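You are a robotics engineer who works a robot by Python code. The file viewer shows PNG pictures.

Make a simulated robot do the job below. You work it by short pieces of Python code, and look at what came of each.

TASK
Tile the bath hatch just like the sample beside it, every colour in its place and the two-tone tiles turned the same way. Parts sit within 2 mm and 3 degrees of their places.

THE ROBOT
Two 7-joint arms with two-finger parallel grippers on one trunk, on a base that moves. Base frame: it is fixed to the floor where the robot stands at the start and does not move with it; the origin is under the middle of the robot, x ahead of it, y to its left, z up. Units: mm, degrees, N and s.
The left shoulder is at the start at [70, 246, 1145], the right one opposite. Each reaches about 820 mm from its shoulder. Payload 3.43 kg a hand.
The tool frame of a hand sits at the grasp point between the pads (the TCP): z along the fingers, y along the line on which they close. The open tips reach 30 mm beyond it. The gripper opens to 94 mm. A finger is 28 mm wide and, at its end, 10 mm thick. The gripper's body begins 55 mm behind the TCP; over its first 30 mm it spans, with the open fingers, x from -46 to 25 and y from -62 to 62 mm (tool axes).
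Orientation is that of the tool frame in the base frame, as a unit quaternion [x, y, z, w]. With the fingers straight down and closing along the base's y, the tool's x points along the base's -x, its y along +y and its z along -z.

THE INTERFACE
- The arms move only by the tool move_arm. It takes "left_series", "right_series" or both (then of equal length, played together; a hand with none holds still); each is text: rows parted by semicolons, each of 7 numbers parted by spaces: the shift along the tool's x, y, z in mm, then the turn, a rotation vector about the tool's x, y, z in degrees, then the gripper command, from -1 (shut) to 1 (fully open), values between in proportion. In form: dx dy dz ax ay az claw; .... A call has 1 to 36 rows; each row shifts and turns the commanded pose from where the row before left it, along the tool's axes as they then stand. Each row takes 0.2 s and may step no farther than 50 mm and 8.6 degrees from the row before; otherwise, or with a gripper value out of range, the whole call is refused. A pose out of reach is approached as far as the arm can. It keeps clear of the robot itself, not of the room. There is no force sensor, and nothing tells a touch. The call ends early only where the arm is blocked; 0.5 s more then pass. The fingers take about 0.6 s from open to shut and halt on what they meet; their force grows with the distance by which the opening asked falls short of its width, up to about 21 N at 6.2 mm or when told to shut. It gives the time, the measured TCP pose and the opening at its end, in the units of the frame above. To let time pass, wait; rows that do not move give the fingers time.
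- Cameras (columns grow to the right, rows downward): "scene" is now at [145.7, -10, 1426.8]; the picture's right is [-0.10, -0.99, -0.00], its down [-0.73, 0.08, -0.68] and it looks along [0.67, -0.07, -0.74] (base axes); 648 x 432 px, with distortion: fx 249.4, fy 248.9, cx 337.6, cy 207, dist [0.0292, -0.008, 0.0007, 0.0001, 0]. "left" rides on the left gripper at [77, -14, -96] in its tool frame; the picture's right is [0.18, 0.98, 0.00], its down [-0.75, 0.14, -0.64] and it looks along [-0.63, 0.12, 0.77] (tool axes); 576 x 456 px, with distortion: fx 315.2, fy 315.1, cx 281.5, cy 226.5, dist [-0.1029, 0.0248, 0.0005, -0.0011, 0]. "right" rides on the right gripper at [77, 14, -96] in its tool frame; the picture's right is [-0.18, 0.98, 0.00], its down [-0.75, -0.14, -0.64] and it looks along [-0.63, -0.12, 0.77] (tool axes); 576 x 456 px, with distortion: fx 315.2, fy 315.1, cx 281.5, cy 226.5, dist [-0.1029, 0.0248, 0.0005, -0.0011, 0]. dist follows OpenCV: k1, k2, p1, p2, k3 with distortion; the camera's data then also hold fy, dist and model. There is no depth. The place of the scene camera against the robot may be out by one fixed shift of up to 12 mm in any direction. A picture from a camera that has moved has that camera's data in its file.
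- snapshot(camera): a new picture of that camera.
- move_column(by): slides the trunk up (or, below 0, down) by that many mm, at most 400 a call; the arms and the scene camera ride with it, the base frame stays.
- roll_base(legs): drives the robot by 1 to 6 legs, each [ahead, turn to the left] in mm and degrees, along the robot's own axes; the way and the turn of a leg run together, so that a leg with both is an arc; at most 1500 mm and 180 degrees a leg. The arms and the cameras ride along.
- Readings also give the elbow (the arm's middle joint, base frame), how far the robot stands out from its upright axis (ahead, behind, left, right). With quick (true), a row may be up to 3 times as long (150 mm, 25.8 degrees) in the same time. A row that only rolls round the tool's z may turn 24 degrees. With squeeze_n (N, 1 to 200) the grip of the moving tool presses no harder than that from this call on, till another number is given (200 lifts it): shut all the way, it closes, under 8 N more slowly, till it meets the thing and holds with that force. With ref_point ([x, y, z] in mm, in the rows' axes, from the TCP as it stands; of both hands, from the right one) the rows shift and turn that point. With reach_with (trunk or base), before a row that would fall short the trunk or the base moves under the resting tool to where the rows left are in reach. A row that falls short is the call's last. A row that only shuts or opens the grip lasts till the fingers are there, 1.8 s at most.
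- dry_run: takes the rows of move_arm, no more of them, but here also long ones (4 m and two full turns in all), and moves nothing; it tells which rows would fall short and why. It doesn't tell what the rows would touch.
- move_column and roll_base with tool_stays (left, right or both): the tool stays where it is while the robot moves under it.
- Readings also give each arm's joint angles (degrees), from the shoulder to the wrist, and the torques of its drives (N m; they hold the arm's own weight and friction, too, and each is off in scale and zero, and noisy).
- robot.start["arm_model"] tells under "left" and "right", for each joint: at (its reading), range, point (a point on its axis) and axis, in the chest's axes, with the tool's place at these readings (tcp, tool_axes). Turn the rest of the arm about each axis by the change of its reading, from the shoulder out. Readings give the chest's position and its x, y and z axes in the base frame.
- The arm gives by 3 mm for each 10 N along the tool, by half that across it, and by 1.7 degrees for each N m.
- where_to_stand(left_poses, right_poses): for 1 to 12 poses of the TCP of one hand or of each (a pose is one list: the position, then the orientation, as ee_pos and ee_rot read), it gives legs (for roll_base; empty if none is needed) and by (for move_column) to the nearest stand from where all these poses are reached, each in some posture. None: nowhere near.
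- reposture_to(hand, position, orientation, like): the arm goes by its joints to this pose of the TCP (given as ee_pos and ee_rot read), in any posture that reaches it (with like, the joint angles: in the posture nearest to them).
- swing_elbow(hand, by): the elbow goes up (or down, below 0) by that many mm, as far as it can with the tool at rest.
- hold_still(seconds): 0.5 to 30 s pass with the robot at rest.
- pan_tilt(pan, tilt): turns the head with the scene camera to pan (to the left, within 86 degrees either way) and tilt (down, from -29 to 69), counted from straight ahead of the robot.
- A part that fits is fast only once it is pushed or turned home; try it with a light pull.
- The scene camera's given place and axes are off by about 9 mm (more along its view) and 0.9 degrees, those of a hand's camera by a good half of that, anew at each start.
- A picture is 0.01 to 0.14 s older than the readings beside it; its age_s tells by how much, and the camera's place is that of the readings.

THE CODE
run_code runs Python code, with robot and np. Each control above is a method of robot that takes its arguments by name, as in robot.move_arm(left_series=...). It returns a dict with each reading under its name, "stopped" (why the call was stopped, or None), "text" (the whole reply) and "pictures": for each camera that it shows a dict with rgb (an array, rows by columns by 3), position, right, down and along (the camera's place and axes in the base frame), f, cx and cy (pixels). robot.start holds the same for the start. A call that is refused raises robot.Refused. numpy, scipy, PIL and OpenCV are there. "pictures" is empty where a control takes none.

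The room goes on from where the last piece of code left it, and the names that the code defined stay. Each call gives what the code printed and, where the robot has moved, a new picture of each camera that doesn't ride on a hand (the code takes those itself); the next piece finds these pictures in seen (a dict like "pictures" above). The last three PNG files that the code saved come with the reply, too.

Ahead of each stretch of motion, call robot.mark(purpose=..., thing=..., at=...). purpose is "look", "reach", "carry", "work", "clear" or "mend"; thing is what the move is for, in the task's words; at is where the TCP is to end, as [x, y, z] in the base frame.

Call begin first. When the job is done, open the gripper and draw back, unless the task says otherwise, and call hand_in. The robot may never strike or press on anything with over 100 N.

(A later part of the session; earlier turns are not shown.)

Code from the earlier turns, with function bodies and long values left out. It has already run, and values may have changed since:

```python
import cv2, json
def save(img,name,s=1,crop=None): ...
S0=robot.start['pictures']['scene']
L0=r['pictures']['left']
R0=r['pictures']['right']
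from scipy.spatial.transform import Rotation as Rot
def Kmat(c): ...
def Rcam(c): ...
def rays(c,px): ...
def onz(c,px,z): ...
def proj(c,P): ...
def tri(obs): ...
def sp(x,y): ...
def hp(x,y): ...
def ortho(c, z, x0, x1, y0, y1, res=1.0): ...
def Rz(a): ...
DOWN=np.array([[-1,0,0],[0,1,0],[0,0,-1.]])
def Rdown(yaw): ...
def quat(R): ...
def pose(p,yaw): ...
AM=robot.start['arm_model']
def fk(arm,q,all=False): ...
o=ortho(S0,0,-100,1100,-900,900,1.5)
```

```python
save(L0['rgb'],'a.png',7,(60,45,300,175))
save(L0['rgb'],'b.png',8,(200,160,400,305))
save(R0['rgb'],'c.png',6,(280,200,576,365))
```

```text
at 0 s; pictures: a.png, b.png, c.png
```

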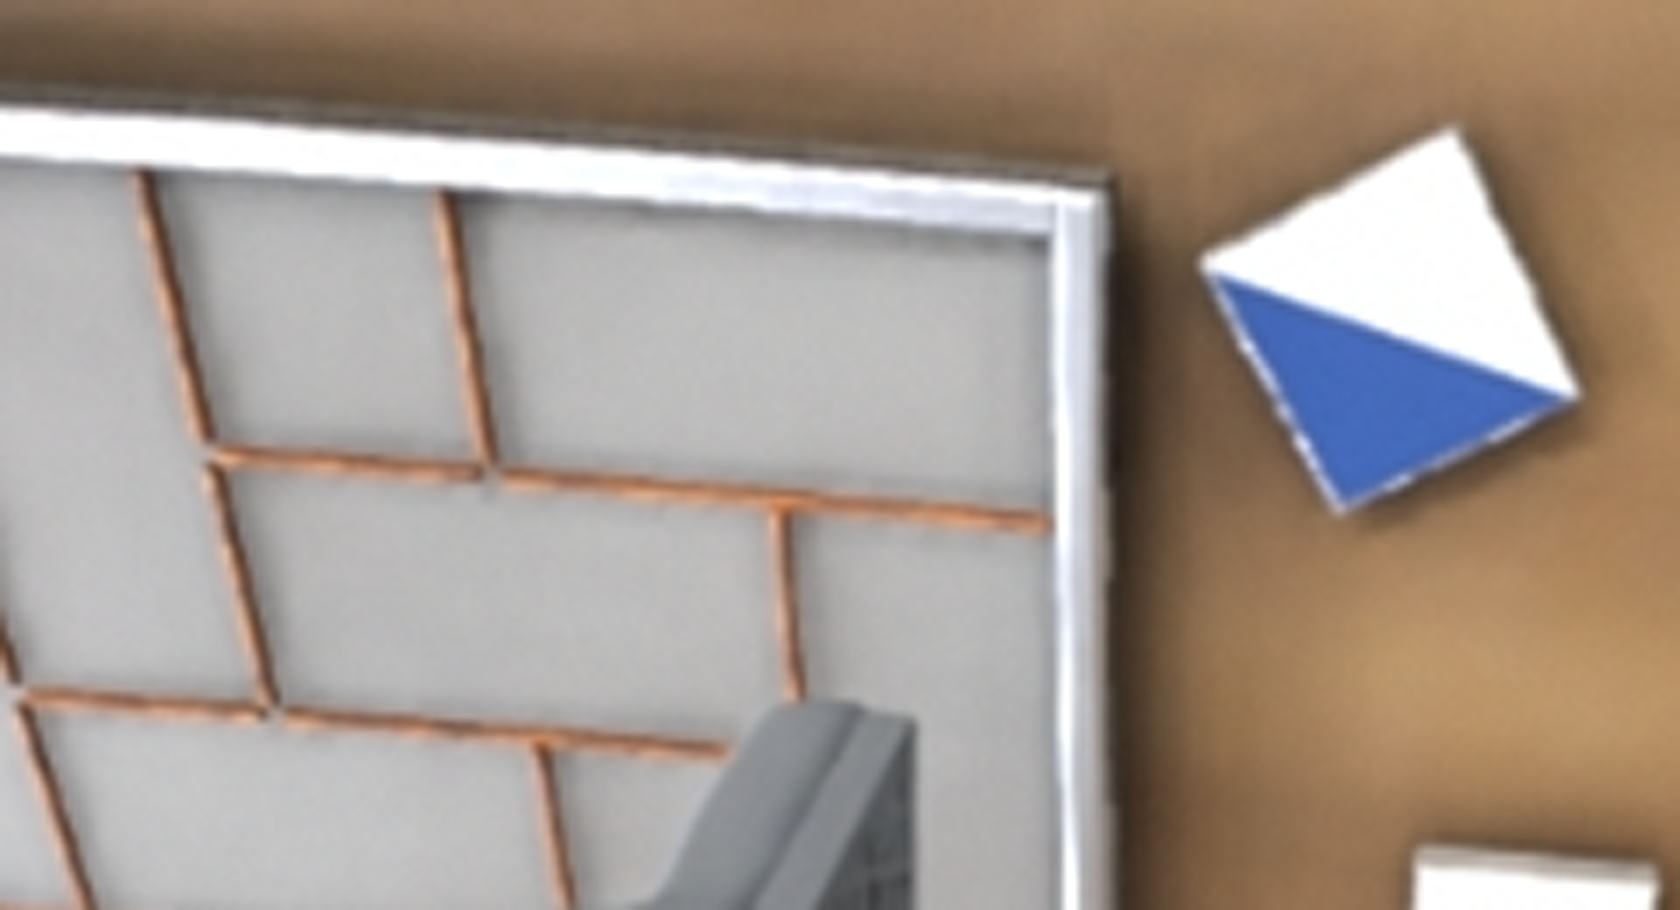

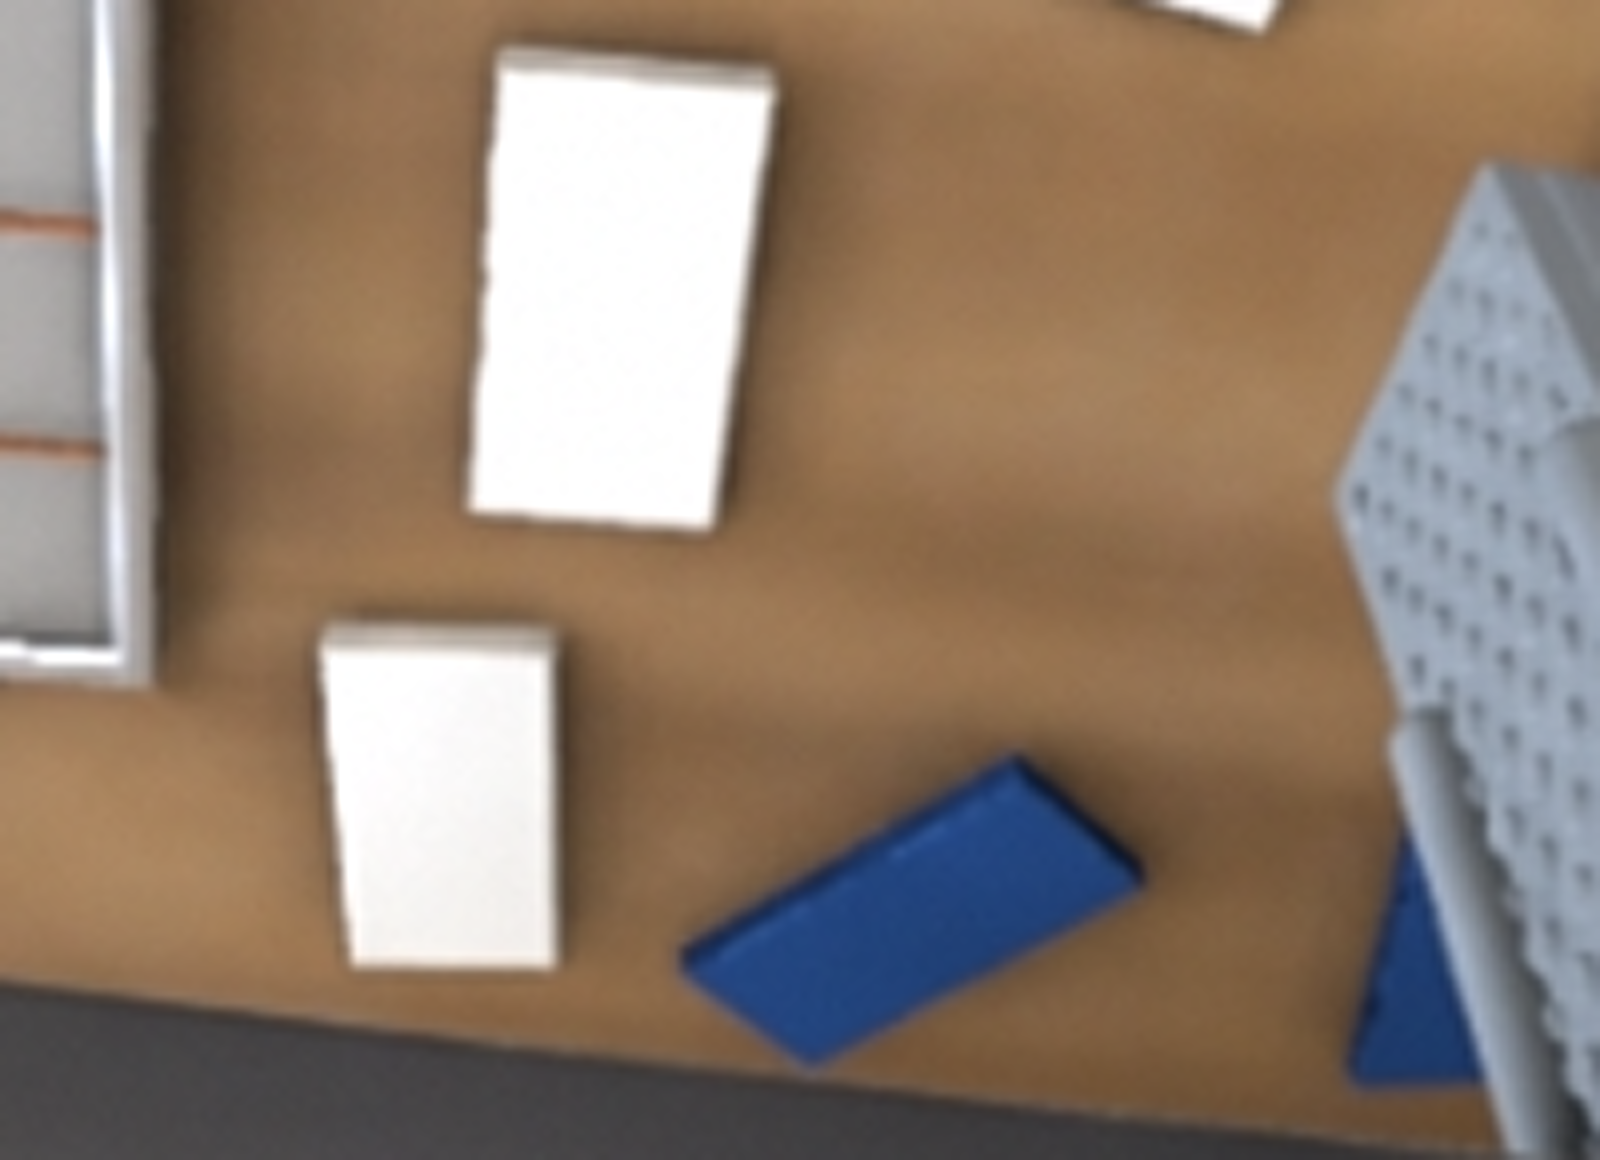

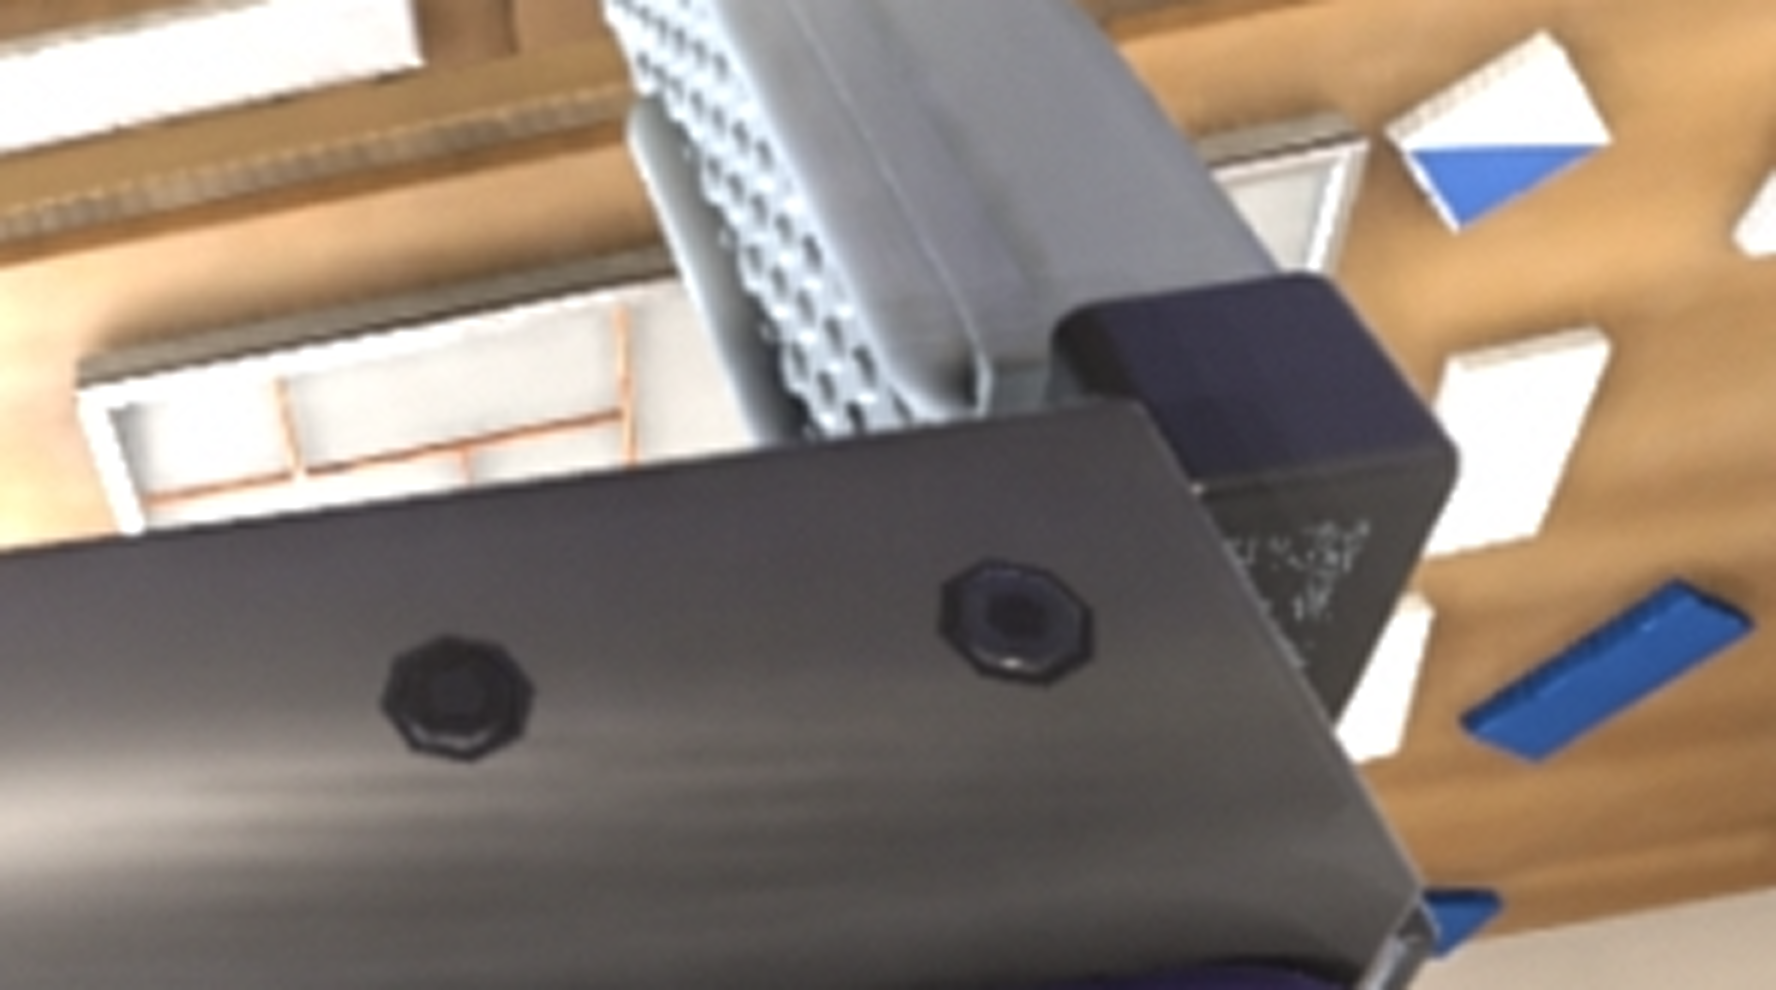

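```python
from scipy.optimize import least_squares
def cam_adj(c,d):
    R=Rcam(c)@Rot.from_rotvec(np.radians(d[3:6])).as_matrix()
    e=dict(c); e['position']=np.array(c['position'])+d[:3]; e['right'],e['down'],e['along']=R.T; return e
def cp(x,y,s,x0,y0): return ((x+.5)/s-.5+x0,(y+.5)/s-.5+y0)
def op(x,y,c,z=815,x1=1150,y1=500,res=.8): return proj(c,[[x1-y*res,y1-x*res,z]])[0]
# correspondences read from the two top views (x,y px): rib junctions, tile corners
ribs=[((743,606),(724,610)),((803,602),(785,605)),((800,537),(782,544)),((861,533),(842,540)),((866,594),(848,601)),((858,468),(839,477)),((792,472),(775,480)),((789,408),(772,418)),((851,404),(832,413)),((917,399),(897,410)),((979,395),(958,405)),((920,462),(900,473)),((925,526),(905,535)),((928,590),(909,597)),((676,607),(658,614)),((735,539),(717,546))]
tops=[((510,663),(494,667)),((588,674),(572,680)),((557,627),(539,633)),((371,582),(356,589)),((430,588),(414,595)),((458,424),(441,435)),((515,419),(499,430)),((470,255),(453,269)),((168,255),None),((390,227),(373,239)),((433,268),(418,277)),((93,520),(80,528)),((1112,9),(1080,28)),((1139,53),(1108,75))]
obs=[]
for a,b in ribs: obs.append((1,[(0,op(*a,S0)),(1,op(*b,L0))]))
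for a,b in tops:
    if b: obs.append((0,[(0,op(*a,S0)),(1,op(*b,L0))]))
# right camera
obs.append((0,[(0,op(588,674,S0)),(1,op(572,680,L0)),(2,cp(1405,148,6,280,200))]))
obs.append((0,[(0,op(510,663,S0)),(1,op(494,667,L0)),(2,cp(1610,143,6,280,200))]))
obs.append((0,[(0,op(390,227,S0)),(1,op(373,239,L0)),(2,cp(1535,762,6,280,200))]))
obs.append((1,[(0,op(866,594,S0)),(1,op(848,601,L0)),(2,cp(627,412,6,280,200))]))
obs.append((1,[(0,op(928,590,S0)),(1,op(909,597,L0)),(2,cp(464,444,6,280,200))]))
obs.append((1,[(0,op(995,584,S0)),(2,cp(300,473,6,280,200))]))
obs.append((0,[(0,op(1213,603,S0)),(2,hp(473,570))]))
C0=[S0,L0,R0]
def res(x):
    cs=[cam_adj(C0[i],x[6*i:6*i+6]) for i in range(3)]
    out=[x[0:3]/6,x[3:6]/.55,x[6:9]/3,x[9:12]/.3,x[12:15]/3,x[15:18]/.3,[(x[19]-x[18]-3)/5]]
    for k,ob in obs:
        P=np.mean([onz(cs[i],[p],x[18+k])[0] for i,p in ob if i==(1 if any(j==1 for j,_ in ob) else 2)],0)
        for i,p in ob: out.append((proj(cs[i],P)[0]-p)/.6)
    return np.concatenate(out)
x0=np.r_[np.zeros(18),812,812]
s=least_squares(res,x0); print(s.x.round(2),s.cost)
print(np.sqrt(np.diag(np.linalg.inv(s.jac.T@s.jac))).round(2))
S0a,L0a,R0a=[cam_adj(C0[i],s.x[6*i:6*i+6]) for i in range(3)]
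ZT0=s.x[18]
o=ortho(S0a,ZT0,450,1350,-950,550,1.0); save(o,'o_s.png')
```

```text
[-2.9600e+00  5.0800e+00  3.3200e+00 -3.1000e-01 -2.8000e-01 -1.2000e-01
  2.6000e-01 -1.8100e+00  8.3000e-01 -1.1000e-01 -1.1000e-01 -8.0000e-02
  4.8000e-01  5.4000e-01 -1.6600e+00  1.1000e-01  6.0000e-02  3.0000e-02
  8.0791e+02  8.1081e+02] 7.440599640147939
[3.46 3.46 3.52 0.25 0.25 0.2  2.6  2.58 2.32 0.23 0.2  0.2  2.49 2.71
 2.4  0.21 0.2  0.19 4.5  4.38]
at 0 s; pictures: o_s.png
```

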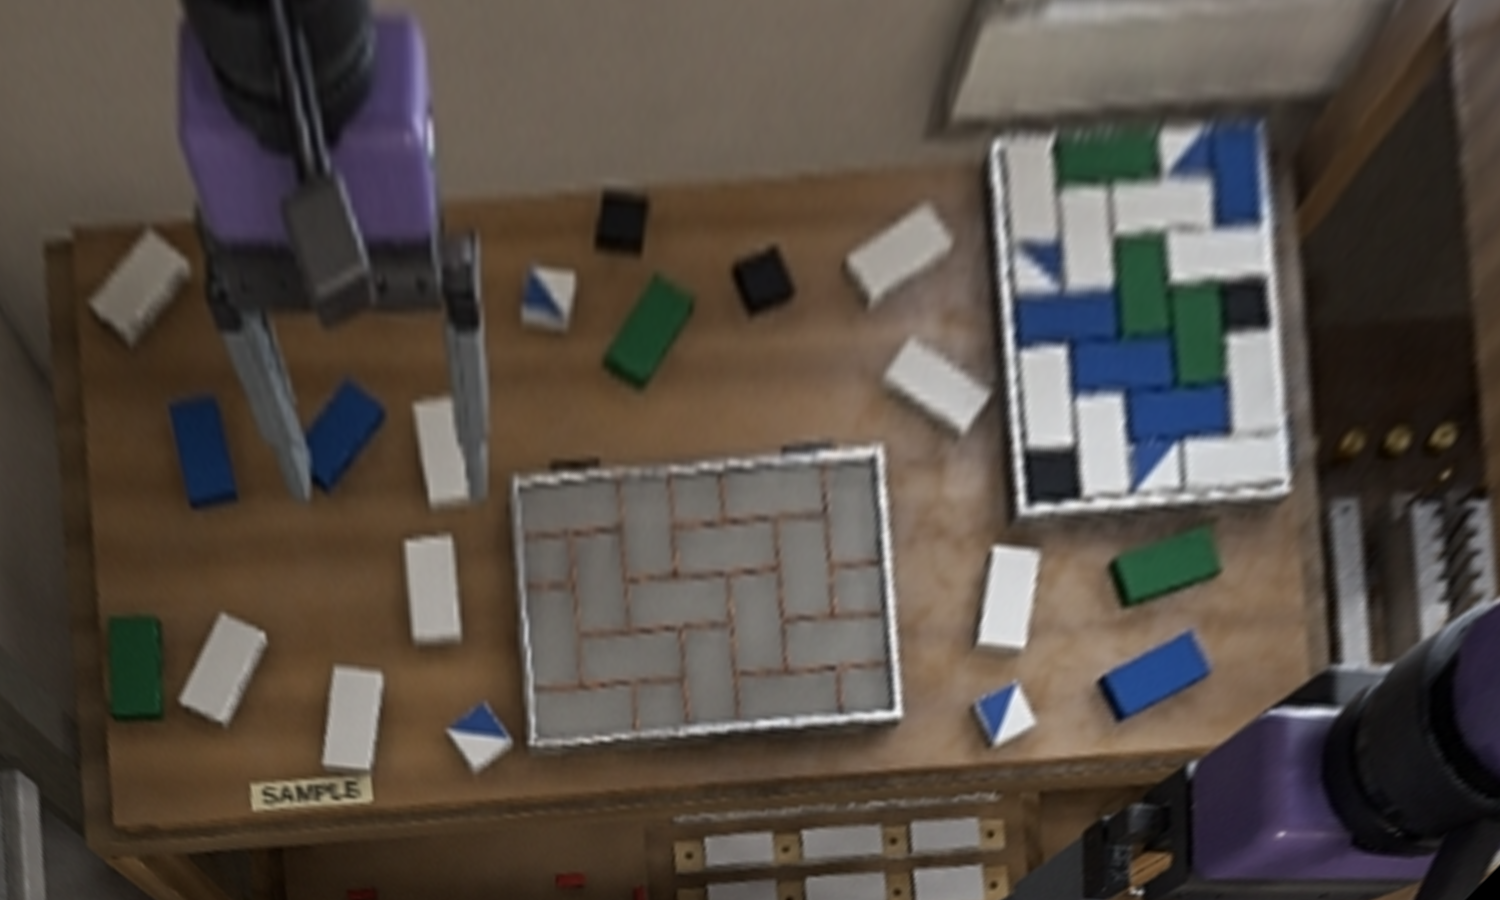

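```python
print('hidden blue',onz(R0a,[cp(1500,903,6,280,200),cp(1440,950,6,280,200),cp(1425,892,6,280,200)],808))
TILES={'W1':(1065,410,-38),'B1':(900,347,11),'B2':(918,207,-37),'W2':(900,108,9),'W3':(763,118,5),'G1':(685,415,0),'W4':(683,326,-27),'W5':(633,197,-7),
'T1':(613,71,35),'T2':(1055,1,-7),'K1':(1130,-72,-7),'G2':(1022,-99,-33),'K2':(1073,-213,22),'W6':(1100,-349,-57),'W7':(967,-387,53),'W8':(754,-460,-10),'T3':(637,-455,32),'G3':(786,-616,-70),'B3':(678,-606,-62)}
# places: name:(row centre, col centre, kind, colour)
PL={'r0c01':(0,.5,'H','B'),'c2r01':(.5,2,'V','W'),'r0c3':(0,3,'S','K'),'r0c45':(0,4.5,'H','W'),'c6r01':(.5,6,'V','W'),
'r1c0':(1,0,'S','T'),'c1r12':(1.5,1,'V','W'),'r1c34':(1,3.5,'H','G'),'c5r12':(1.5,5,'V','B'),
'c0r23':(2.5,0,'V','G'),'r2c23':(2,2.5,'H','G'),'c4r23':(2.5,4,'V','B'),'r2c6':(2,6,'S','T'),
'r3c12':(3,1.5,'H','W'),'c3r34':(3.5,3,'V','B'),'r3c56':(3,5.5,'H','W'),
'r4c01':(4,.5,'H','W'),'r4c2':(4,2,'S','T'),'r4c45':(4,4.5,'H','W'),'r4c6':(4,6,'S','K')}
HAT=dict(x=756.,y=-157.,yaw=4.6,pitch=52.,z=811.)
def cell(r,c,H=None):
    H=H or HAT
    return (Rz(H['yaw'])@np.array([(2-r)*H['pitch'],(3-c)*H['pitch'],0])+[H['x'],H['y'],0])[:2]
for k,v in PL.items(): print(k,v[3],cell(*v[:2]).round())
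def ik(arm,P,R,q0,iters=150):
    q=np.array(q0,float); lo,hi=np.array(AM[arm]['range']).T
    for it in range(iters):
        p,Rt,pts,axs=fk(arm,q,True)
        e=np.r_[P-p,200*Rot.from_matrix(R@Rt.T).as_rotvec()]
        if np.linalg.norm(e)<.3: break
        J=np.vstack([np.cross(axs,p-pts).T,200*axs.T])
        w=np.clip(np.minimum(q-lo,hi-q)/15,.1,1); Jw=J*w
        e=e*min(1,40/np.linalg.norm(e))
        dq=w*(Jw.T@np.linalg.solve(Jw@Jw.T+100*np.eye(6),e))
        q=np.clip(q+np.degrees(dq),lo+1,hi-1)
    return q,np.linalg.norm(e)
def tochest(stand,P,R):
    x,y,h,z=stand; return Rz(-h)@(np.array(P,float)-[x,y,z]),Rz(-h)@R
F=(255,-130,4,1045)
for arm in ('left','right'):
    for k,(x,y,a) in TILES.items():
        P,R=tochest(F,[x,y,834],Rdown(a)); q,e=ik(arm,P,R,AM[arm]['at'])
        if e<60 and np.hypot(P[0]-70,abs(P[1]-(246 if arm=='left' else -246)))<640: print(arm,k,round(e,1),q.round(),fk(arm,q,True)[2][3].round())
```

```text
hidden blue [[1095.8027549   229.64580375  808.        ]
 [1136.40906196  215.25908484  808.        ]
 [1074.20323427  188.26201282  808.        ]]
r0c01 B [849. -19.]
c2r01 W [830. -99.]
r0c3 K [ 860. -149.]
r0c45 W [ 866. -226.]
c6r01 W [ 846. -306.]
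r1c0 T [795.   3.]
c1r12 W [774. -51.]
r1c34 G [ 810. -179.]
c5r12 B [ 790. -259.]
c0r23 G [718.  -4.]
r2c23 G [ 754. -131.]
c4r23 B [ 734. -211.]
r2c6 T [ 769. -312.]
r3c12 W [698. -83.]
c3r34 B [ 678. -163.]
r3c56 W [ 715. -291.]
r4c01 W [642. -36.]
r4c2 T [ 648. -114.]
r4c45 W [ 659. -243.]
r4c6 K [ 665. -321.]
left B1 5.7 [ 94.  18.  12.  11.  17. -99.  21.] [348. 331. -10.]
left B2 0.3 [104.  11.  22.  32.   1. -89. -13.] [355. 290.  41.]
left W2 0.2 [114.   0.  12.  49.  10. -78.  37.] [347. 241.  90.]
left W3 0.0 [140.   5.  10.  98.  -2. -51.  29.] [279. 269. 201.]
left G1 0.0 [150.  40. -14.  91. -17. -59.  -1.] [204. 439. 173.]
left W4 0.1 [153.  37.  -8. 105. -26. -55. -12.] [198. 426. 190.]
left W5 0.0 [158.  18.  -4. 127. -19. -38.  13.] [198. 337. 245.]
left T1 0.1 [160.  -5.  12. 132.   8. -32.  52.] [194. 217. 261.]
right W5 40.0 [  86.  -22.   90.   45.  -62. -104.  123.] [ 327. -110.  -17.]
right T1 0.0 [100. -13.  78.  79. -49. -93.  87.] [ 342. -153.   44.]
right W7 0.2 [  90.   15.   81.   19.  -48. -105.  -13.] [ 357. -294.   -6.]
right W8 0.0 [113.  72.  60. 107. -56. -97.  75.] [ 179. -514.   31.]
right T3 0.0 [ 126.   95.   51.  133.  -59. -109.   46.] [  79. -537.  -17.]
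right G3 0.0 [117.  75.  54.  83. -53. -97. 108.] [ 164. -520.   28.]
right B3 0.0 [ 133.  102.   49.  109.  -59. -115.  114.] [  55. -534.  -40.]
at 0 s; pictures: none, as the robot has not moved
```

```python
TILES['B4']=(1105,195,60)
robot.mark(purpose='look',thing='free room for the turn of the base',at=[574,95,1090])
r=robot.pan_tilt(pan=-80,tilt=42)
print(r['text'])
S1=r['pictures'].get('scene') or robot.snapshot(camera='scene')['pictures']['scene']
M=(250,-100,-76,1075)
q=AM['left']['at']
for k,(x,y,a) in [(k,TILES[k]) for k in ('G2','T2','K2','W7','K1','W6')]+[(k,(*cell(*PL[k][:2]),a)) for k,a in (('r4c6',-85),('r4c6',5),('r1c0',5),('r1c0',95),('r1c34',-85),('r0c45',-85),('c6r01',5),('r0c3',5))]:
    P,R=tochest(M,[x,y,834],Rdown(a)); qq,e=ik('left',P,R,q)
    print(k,a,round(e,1),qq.round(),fk('left',qq,True)[2][3].round())
```

```text
clock: 1.9
left_ee_pos: [574.2, 95.1, 1090.4]
left_ee_rot: [0.0, 1.0, 0.0, 0.001]
left_opening: 94.2
left_joint angles: [142.1, -4.7, 20.4, 70.7, 15.6, -85.6, 46.8]
left_joint torques: [16.54, 3.57, 2.02, -6.83, 0.26, 0.13, -0.05]
left_elbow: [271.1, 212.6, 1354.0]
right_ee_pos: [293.4, -305.0, 1106.9]
right_ee_rot: [0.001, 1.0, 0.001, 0.0]
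right_opening: 94.3
right_joint angles: [137.0, 90.6, 77.0, 139.1, -4.6, -146.1, 112.5]
right_joint torques: [5.87, -5.65, 6.19, -3.03, -0.01, 0.02, -0.03]
right_elbow: [94.5, -536.8, 1160.9]
trunk travel left (down, up): [-725.0, 115.0]
robot x, y, heading: [-0.2, -0.8, 0.2]
stands out: [635.0, 272.0, 309.0, 603.0]
chest position: [-0.5, -0.1, 1145.3]
chest axes: [[1.0, 0.0, -0.0001], [0.0, 1.0, 0.0002], [0.0001, -0.0002, 1.0]]
head pan, tilt: [-80.0, 42.0]
G2 -33 0.0 [169.  52. -70.  79.   8. -56. -15.] [110. 492. 151.]
T2 -7 0.0 [169.  61. -83.  64.  24. -65.  -4.] [ 96. 513. 114.]
K2 22 0.1 [143.  58. -41.  56.  11. -69.  55.] [170. 502.  95.]
W7 53 0.2 [129.  31. -34.  72.  28. -61.  94.] [271. 410. 132.]
K1 -7 2.1 [ 169.   93.   -0.   21.  -50. -100.   30.] [ 97. 536. -19.]
W6 -57 12.2 [ 92.  55.   8.  11.  18. -94.  -6.] [241. 481. -24.]
r4c6 -85 0.0 [165.  21. -20. 140. -31. -25.   8.] [168. 357. 251.]
r4c6 5 0.0 [159.   7. -21. 140.  10. -21.  60.] [197. 292. 258.]
r1c0 5 0.0 [169.  27. -95. 131.  40. -30. -36.] [114. 406. 239.]
r1c0 95 0.0 [169.  27. -95. 131.  40. -30.  54.] [114. 406. 239.]
r1c34 -85 0.1 [169.  24. -60. 131.   2. -26. -61.] [133. 389. 246.]
r0c45 -85 0.1 [169.  34. -53. 116. -11. -36. -41.] [131. 427. 220.]
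c6r01 5 0.0 [155.  27. -39. 113.   4. -37.  49.] [195. 394. 218.]
r0c3 5 0.0 [169.  29. -66. 121.   6. -32.  21.] [127. 413. 232.]
at 2 s; pictures: scene
```

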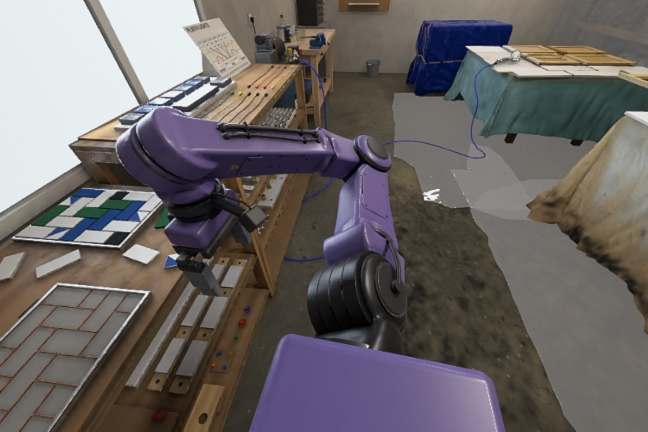

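```python
print('sheet',onz(S1,[(530,210),(600,260),(646,330)],0).round(), 'legs',onz(S1,[(272,296),(268,297)],0).round())
def sc_adj(c):
    d=s.x[:6].copy(); d[:3]=Rcam(c)@Rcam(S0).T@d[:3]; return cam_adj(c,d)
SC_D=s.x[:6].copy()
a=ortho(S0a,820,800,1250,-770,-410,.5); b=ortho(sc_adj(S1),820,800,1250,-770,-410,.5)
save(np.vstack([np.rot90(a),np.rot90(b)]).copy(),'sample.png')
save(ortho(sc_adj(S1),800,450,1350,-950,50,1.0),'o1.png')
print('bench',onz(S0a,[hp(303,556),hp(330,538),hp(1050,435)],800).round(),onz(S0a,[hp(478,701),hp(489,697),hp(937,616),hp(455,700),hp(437,860)],0).round())
```

```text
sheet [[-1250. -1915.     0.]
 [-1517. -1449.     0.]
 [-1490.  -974.     0.]] legs [[ 599. -797.    0.]
 [ 620. -787.    0.]]
bench [[ 506.  464.  800.]
 [ 530.  438.  800.]
 [ 607. -658.  800.]] [[ 510.  464.    0.]
 [ 516.  438.    0.]
 [ 601. -782.    0.]
 [ 519.  522.    0.]
 [ 218.  498.    0.]]
at 2 s; pictures: sample.png, o1.png
```

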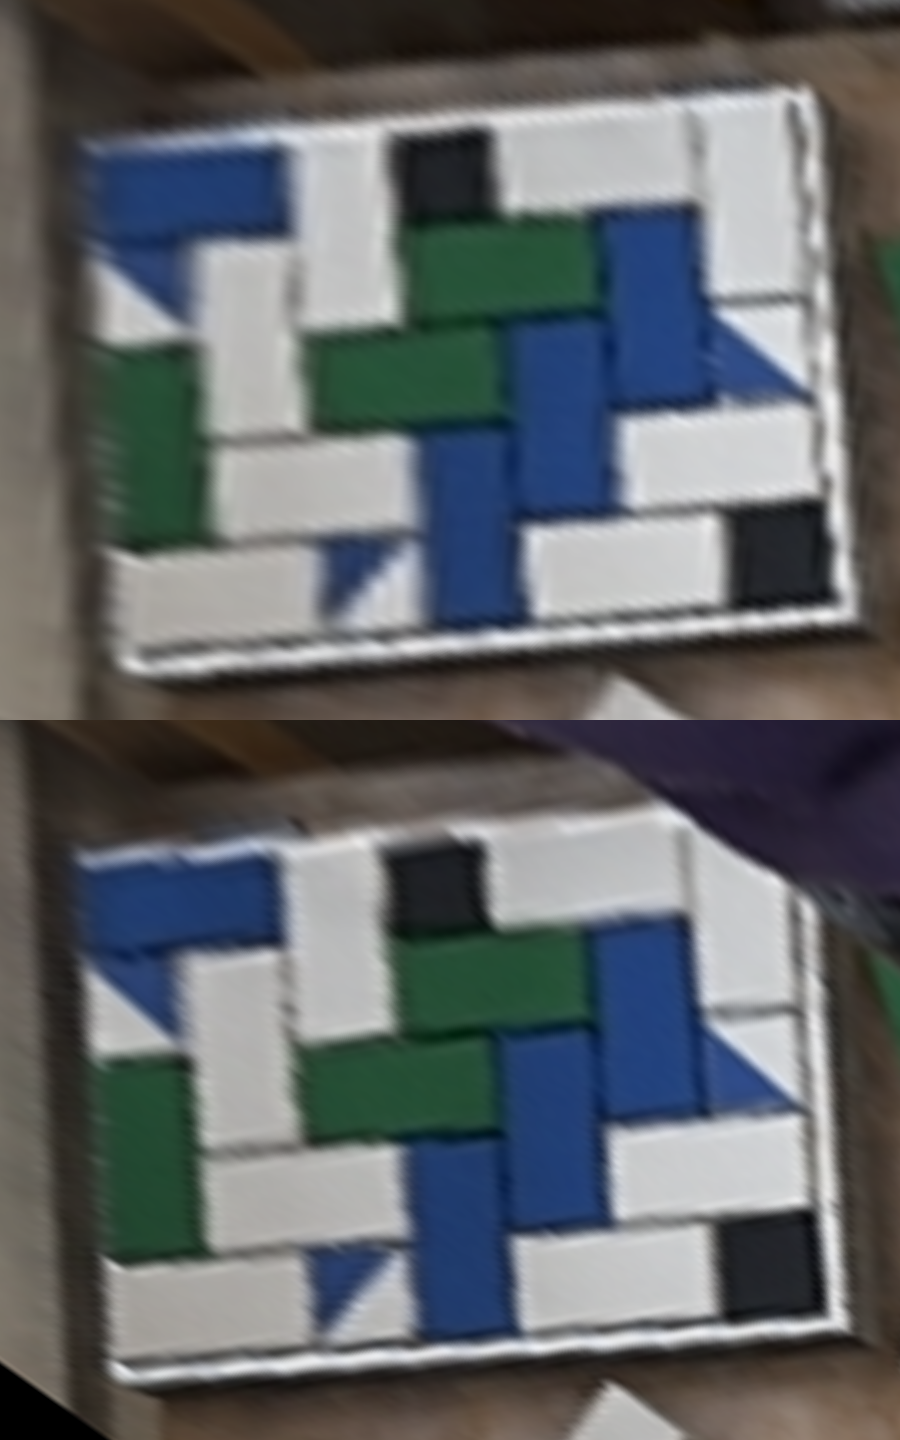

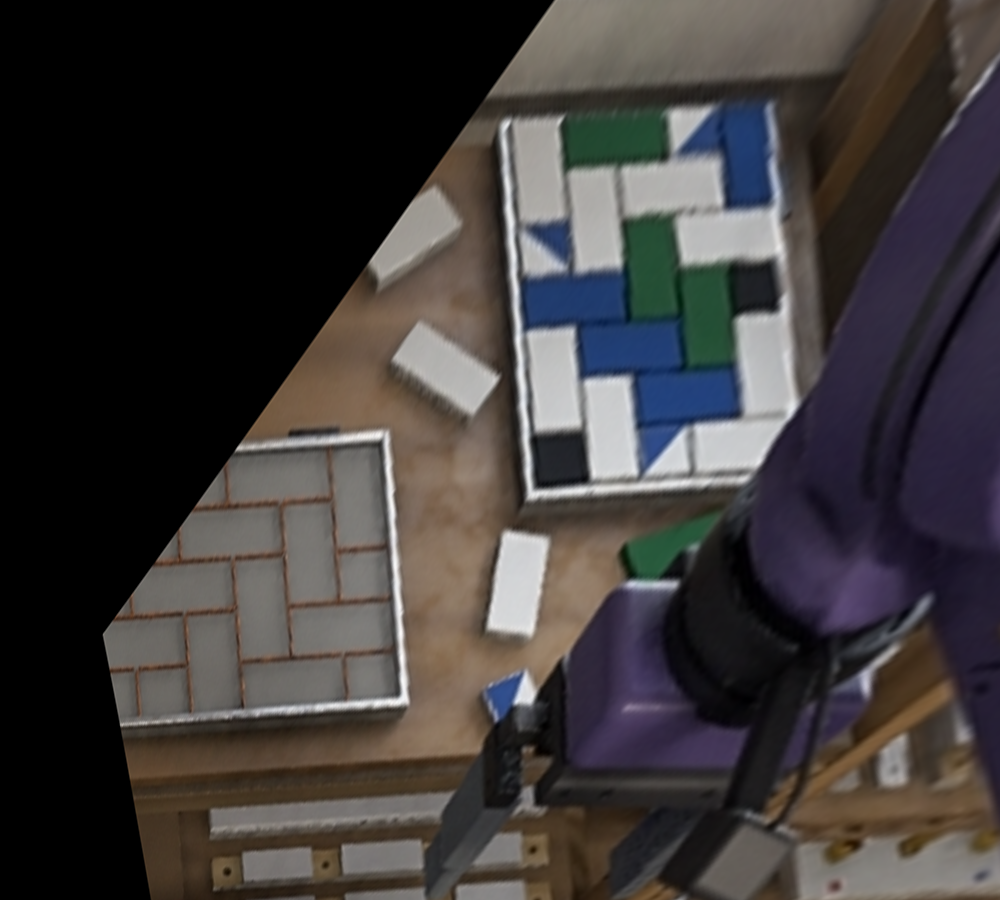

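```python
BLUE_DIR={'r1c0':-45,'r2c6':135,'r4c2':45}
robot.mark(purpose='reach',thing='far tiles on the bench',at=[570,-648,1090])
r=robot.roll_base(legs=[[315,-66]]); print(r['text'])
L1=robot.snapshot(camera='left')['pictures']['left']; st1=r
robot.mark(purpose='look',thing='hatch and loose tiles',at=[570,-648,1090])
r=robot.pan_tilt(pan=55,tilt=52); ST=r
S2=robot.snapshot(camera='scene')['pictures']['scene']
save(S2['rgb'],'s2.png',2); save(L1['rgb'],'l1.png',2)
```

```text
clock: 5.3
left_ee_pos: [570.9, -650.2, 1090.6]
left_ee_rot: [0.545, 0.839, 0.001, 0.001]
left_opening: 94.2
left_joint angles: [142.0, -4.8, 20.4, 70.6, 15.7, -85.7, 46.8]
left_joint torques: [16.83, 3.88, 2.04, -6.67, 0.25, 0.19, -0.07]
left_elbow: [553.9, -324.1, 1356.8]
right_ee_pos: [93.3, -555.4, 1107.2]
right_ee_rot: [0.545, 0.838, 0.0, 0.001]
right_opening: 94.3
right_joint angles: [137.1, 90.5, 77.0, 139.1, -4.5, -146.1, 112.5]
right_joint torques: [5.91, -6.05, 6.11, -3.1, -0.07, 0.08, -0.03]
right_elbow: [-199.0, -467.6, 1159.6]
trunk travel left (down, up): [-725.0, 115.0]
robot x, y, heading: [251.3, -160.8, -66.0]
stands out: [634.0, 272.0, 309.0, 603.0]
chest position: [252.0, -162.9, 1145.4]
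chest axes: [[0.4048, -0.9144, 0.0004], [0.9144, 0.4048, -0.0003], [0.0001, 0.0005, 1.0]]
head pan, tilt: [-80.0, 42.0]
at 8 s; pictures: scene, s2.png, l1.png
```

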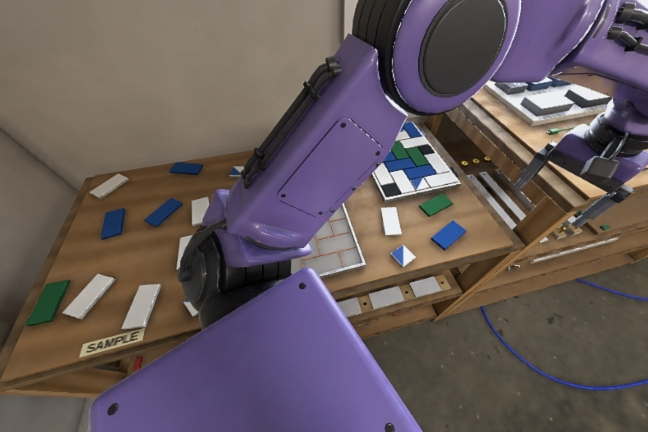

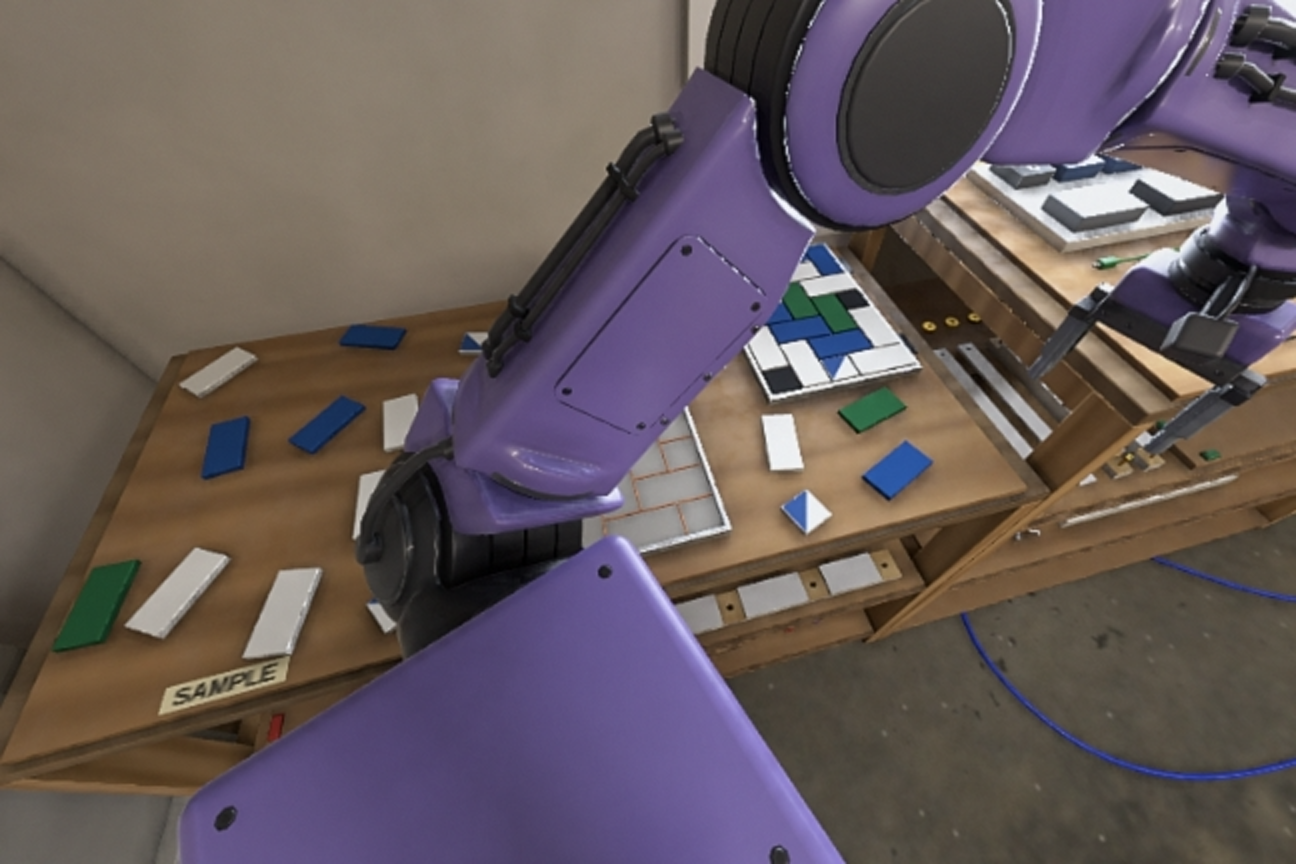

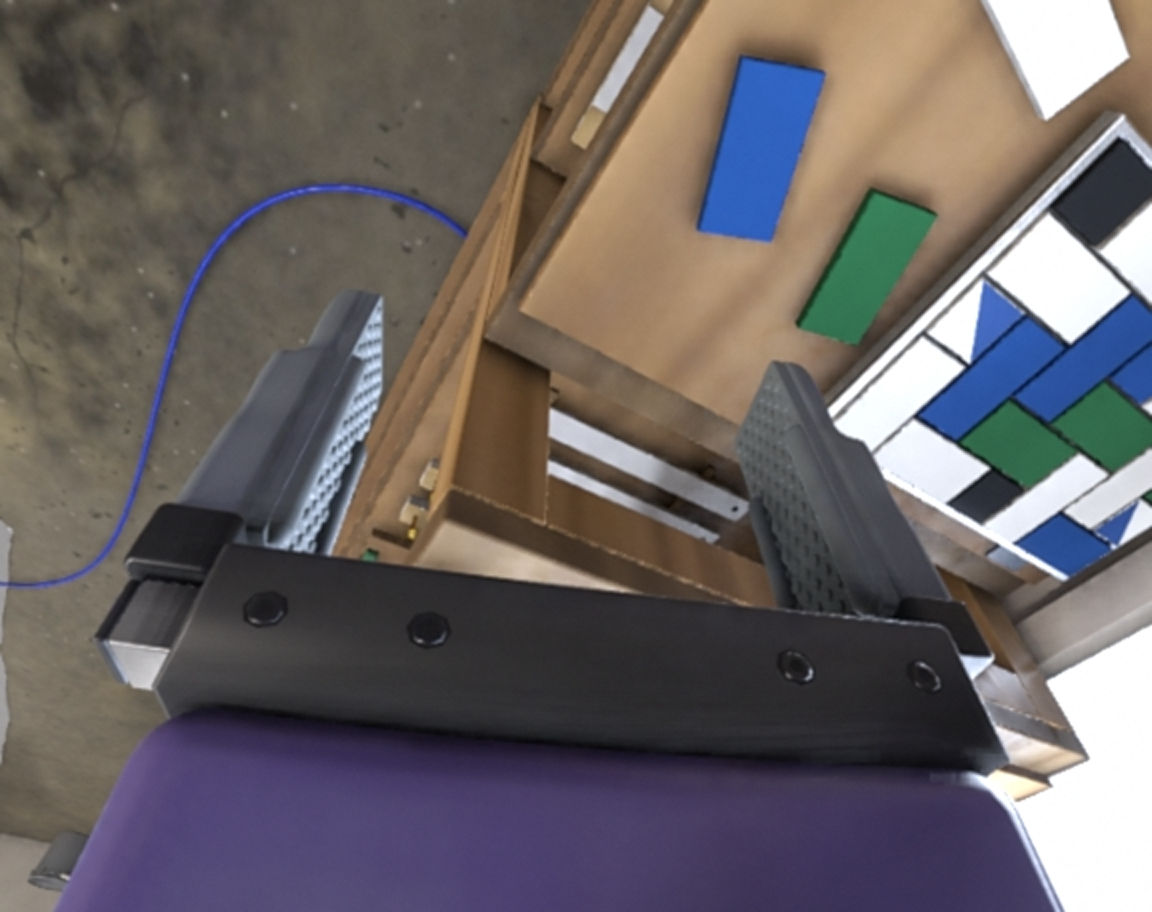

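```python
def Rq(q): return Rot.from_quat(q).as_matrix()
def tool(st,arm): return np.array(st[arm+'_ee_pos'],float),Rq(st[arm+'_ee_rot'])
def intool(c,st,arm):
    p,R=tool(st,arm); return R.T@(np.array(c['position'])-p),R.T@Rcam(c)
for c,st in ((L0,robot.start),(L1,ST)): 
    a,b=intool(c,st,'left'); print(a.round(2),b.round(4).T)
print(intool(R0,robot.start,'right'))
def mkcam(base,p,R):
    e={k:base[k] for k in ('f','fy','cx','cy','dist','rgb')}; e['position']=np.array(p); e['right'],e['down'],e['along']=R.T; return e
def mark_pts(img,pts,s,crop,col=(255,0,0)):
    im=cv2.resize(img[crop[1]:crop[3],crop[0]:crop[2]],None,fx=s,fy=s,interpolation=cv2.INTER_CUBIC)
    for u,v in pts: cv2.drawMarker(im,(int(round((u-crop[0]+.5)*s-.5)),int(round((v-crop[1]+.5)*s-.5))),col,cv2.MARKER_CROSS,10,1)
    return im
ct=mkcam(L1,*intool(L0,robot.start,'left'))
pts=proj(ct,[[x,y,30] for x in (14,-14) for y in (47.1,-47.1)]); print(pts)
save(np.hstack([mark_pts(L1['rgb'],pts,8,(130,130,230,250)),mark_pts(L1['rgb'],pts,8,(340,130,440,250))]),'f1.png')
save(np.hstack([mark_pts(L0['rgb'],pts,8,(130,130,230,250)),mark_pts(L0['rgb'],pts,8,(340,130,440,250))]),'f0.png')
save(ortho(sc_adj(S2),808,450,1350,-950,550,1.0),'o2.png')
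```

```text
[ 75.41 -15.   -96.05] [[ 1.840e-01  9.829e-01  6.000e-04]
 [-7.535e-01  1.415e-01 -6.421e-01]
 [-6.312e-01  1.177e-01  7.667e-01]]
[ 76.85 -13.67 -97.08] [[ 0.1831  0.9831  0.0027]
 [-0.7533  0.1421 -0.6421]
 [-0.6316  0.1155  0.7666]]
(array([ 76.02504075,  12.54074992, -96.37495925]), array([[-0.18333489, -0.75331243, -0.63159219],
       [ 0.98304441, -0.13822456, -0.12048924],
       [ 0.00346449, -0.64297306,  0.76588096]]))
[[389.6928774  170.31758081]
 [180.91227608 134.42442735]
 [368.50631571 217.20313801]
 [181.40822642 188.72962876]]
at 8 s; pictures: f1.png, f0.png, o2.png
```

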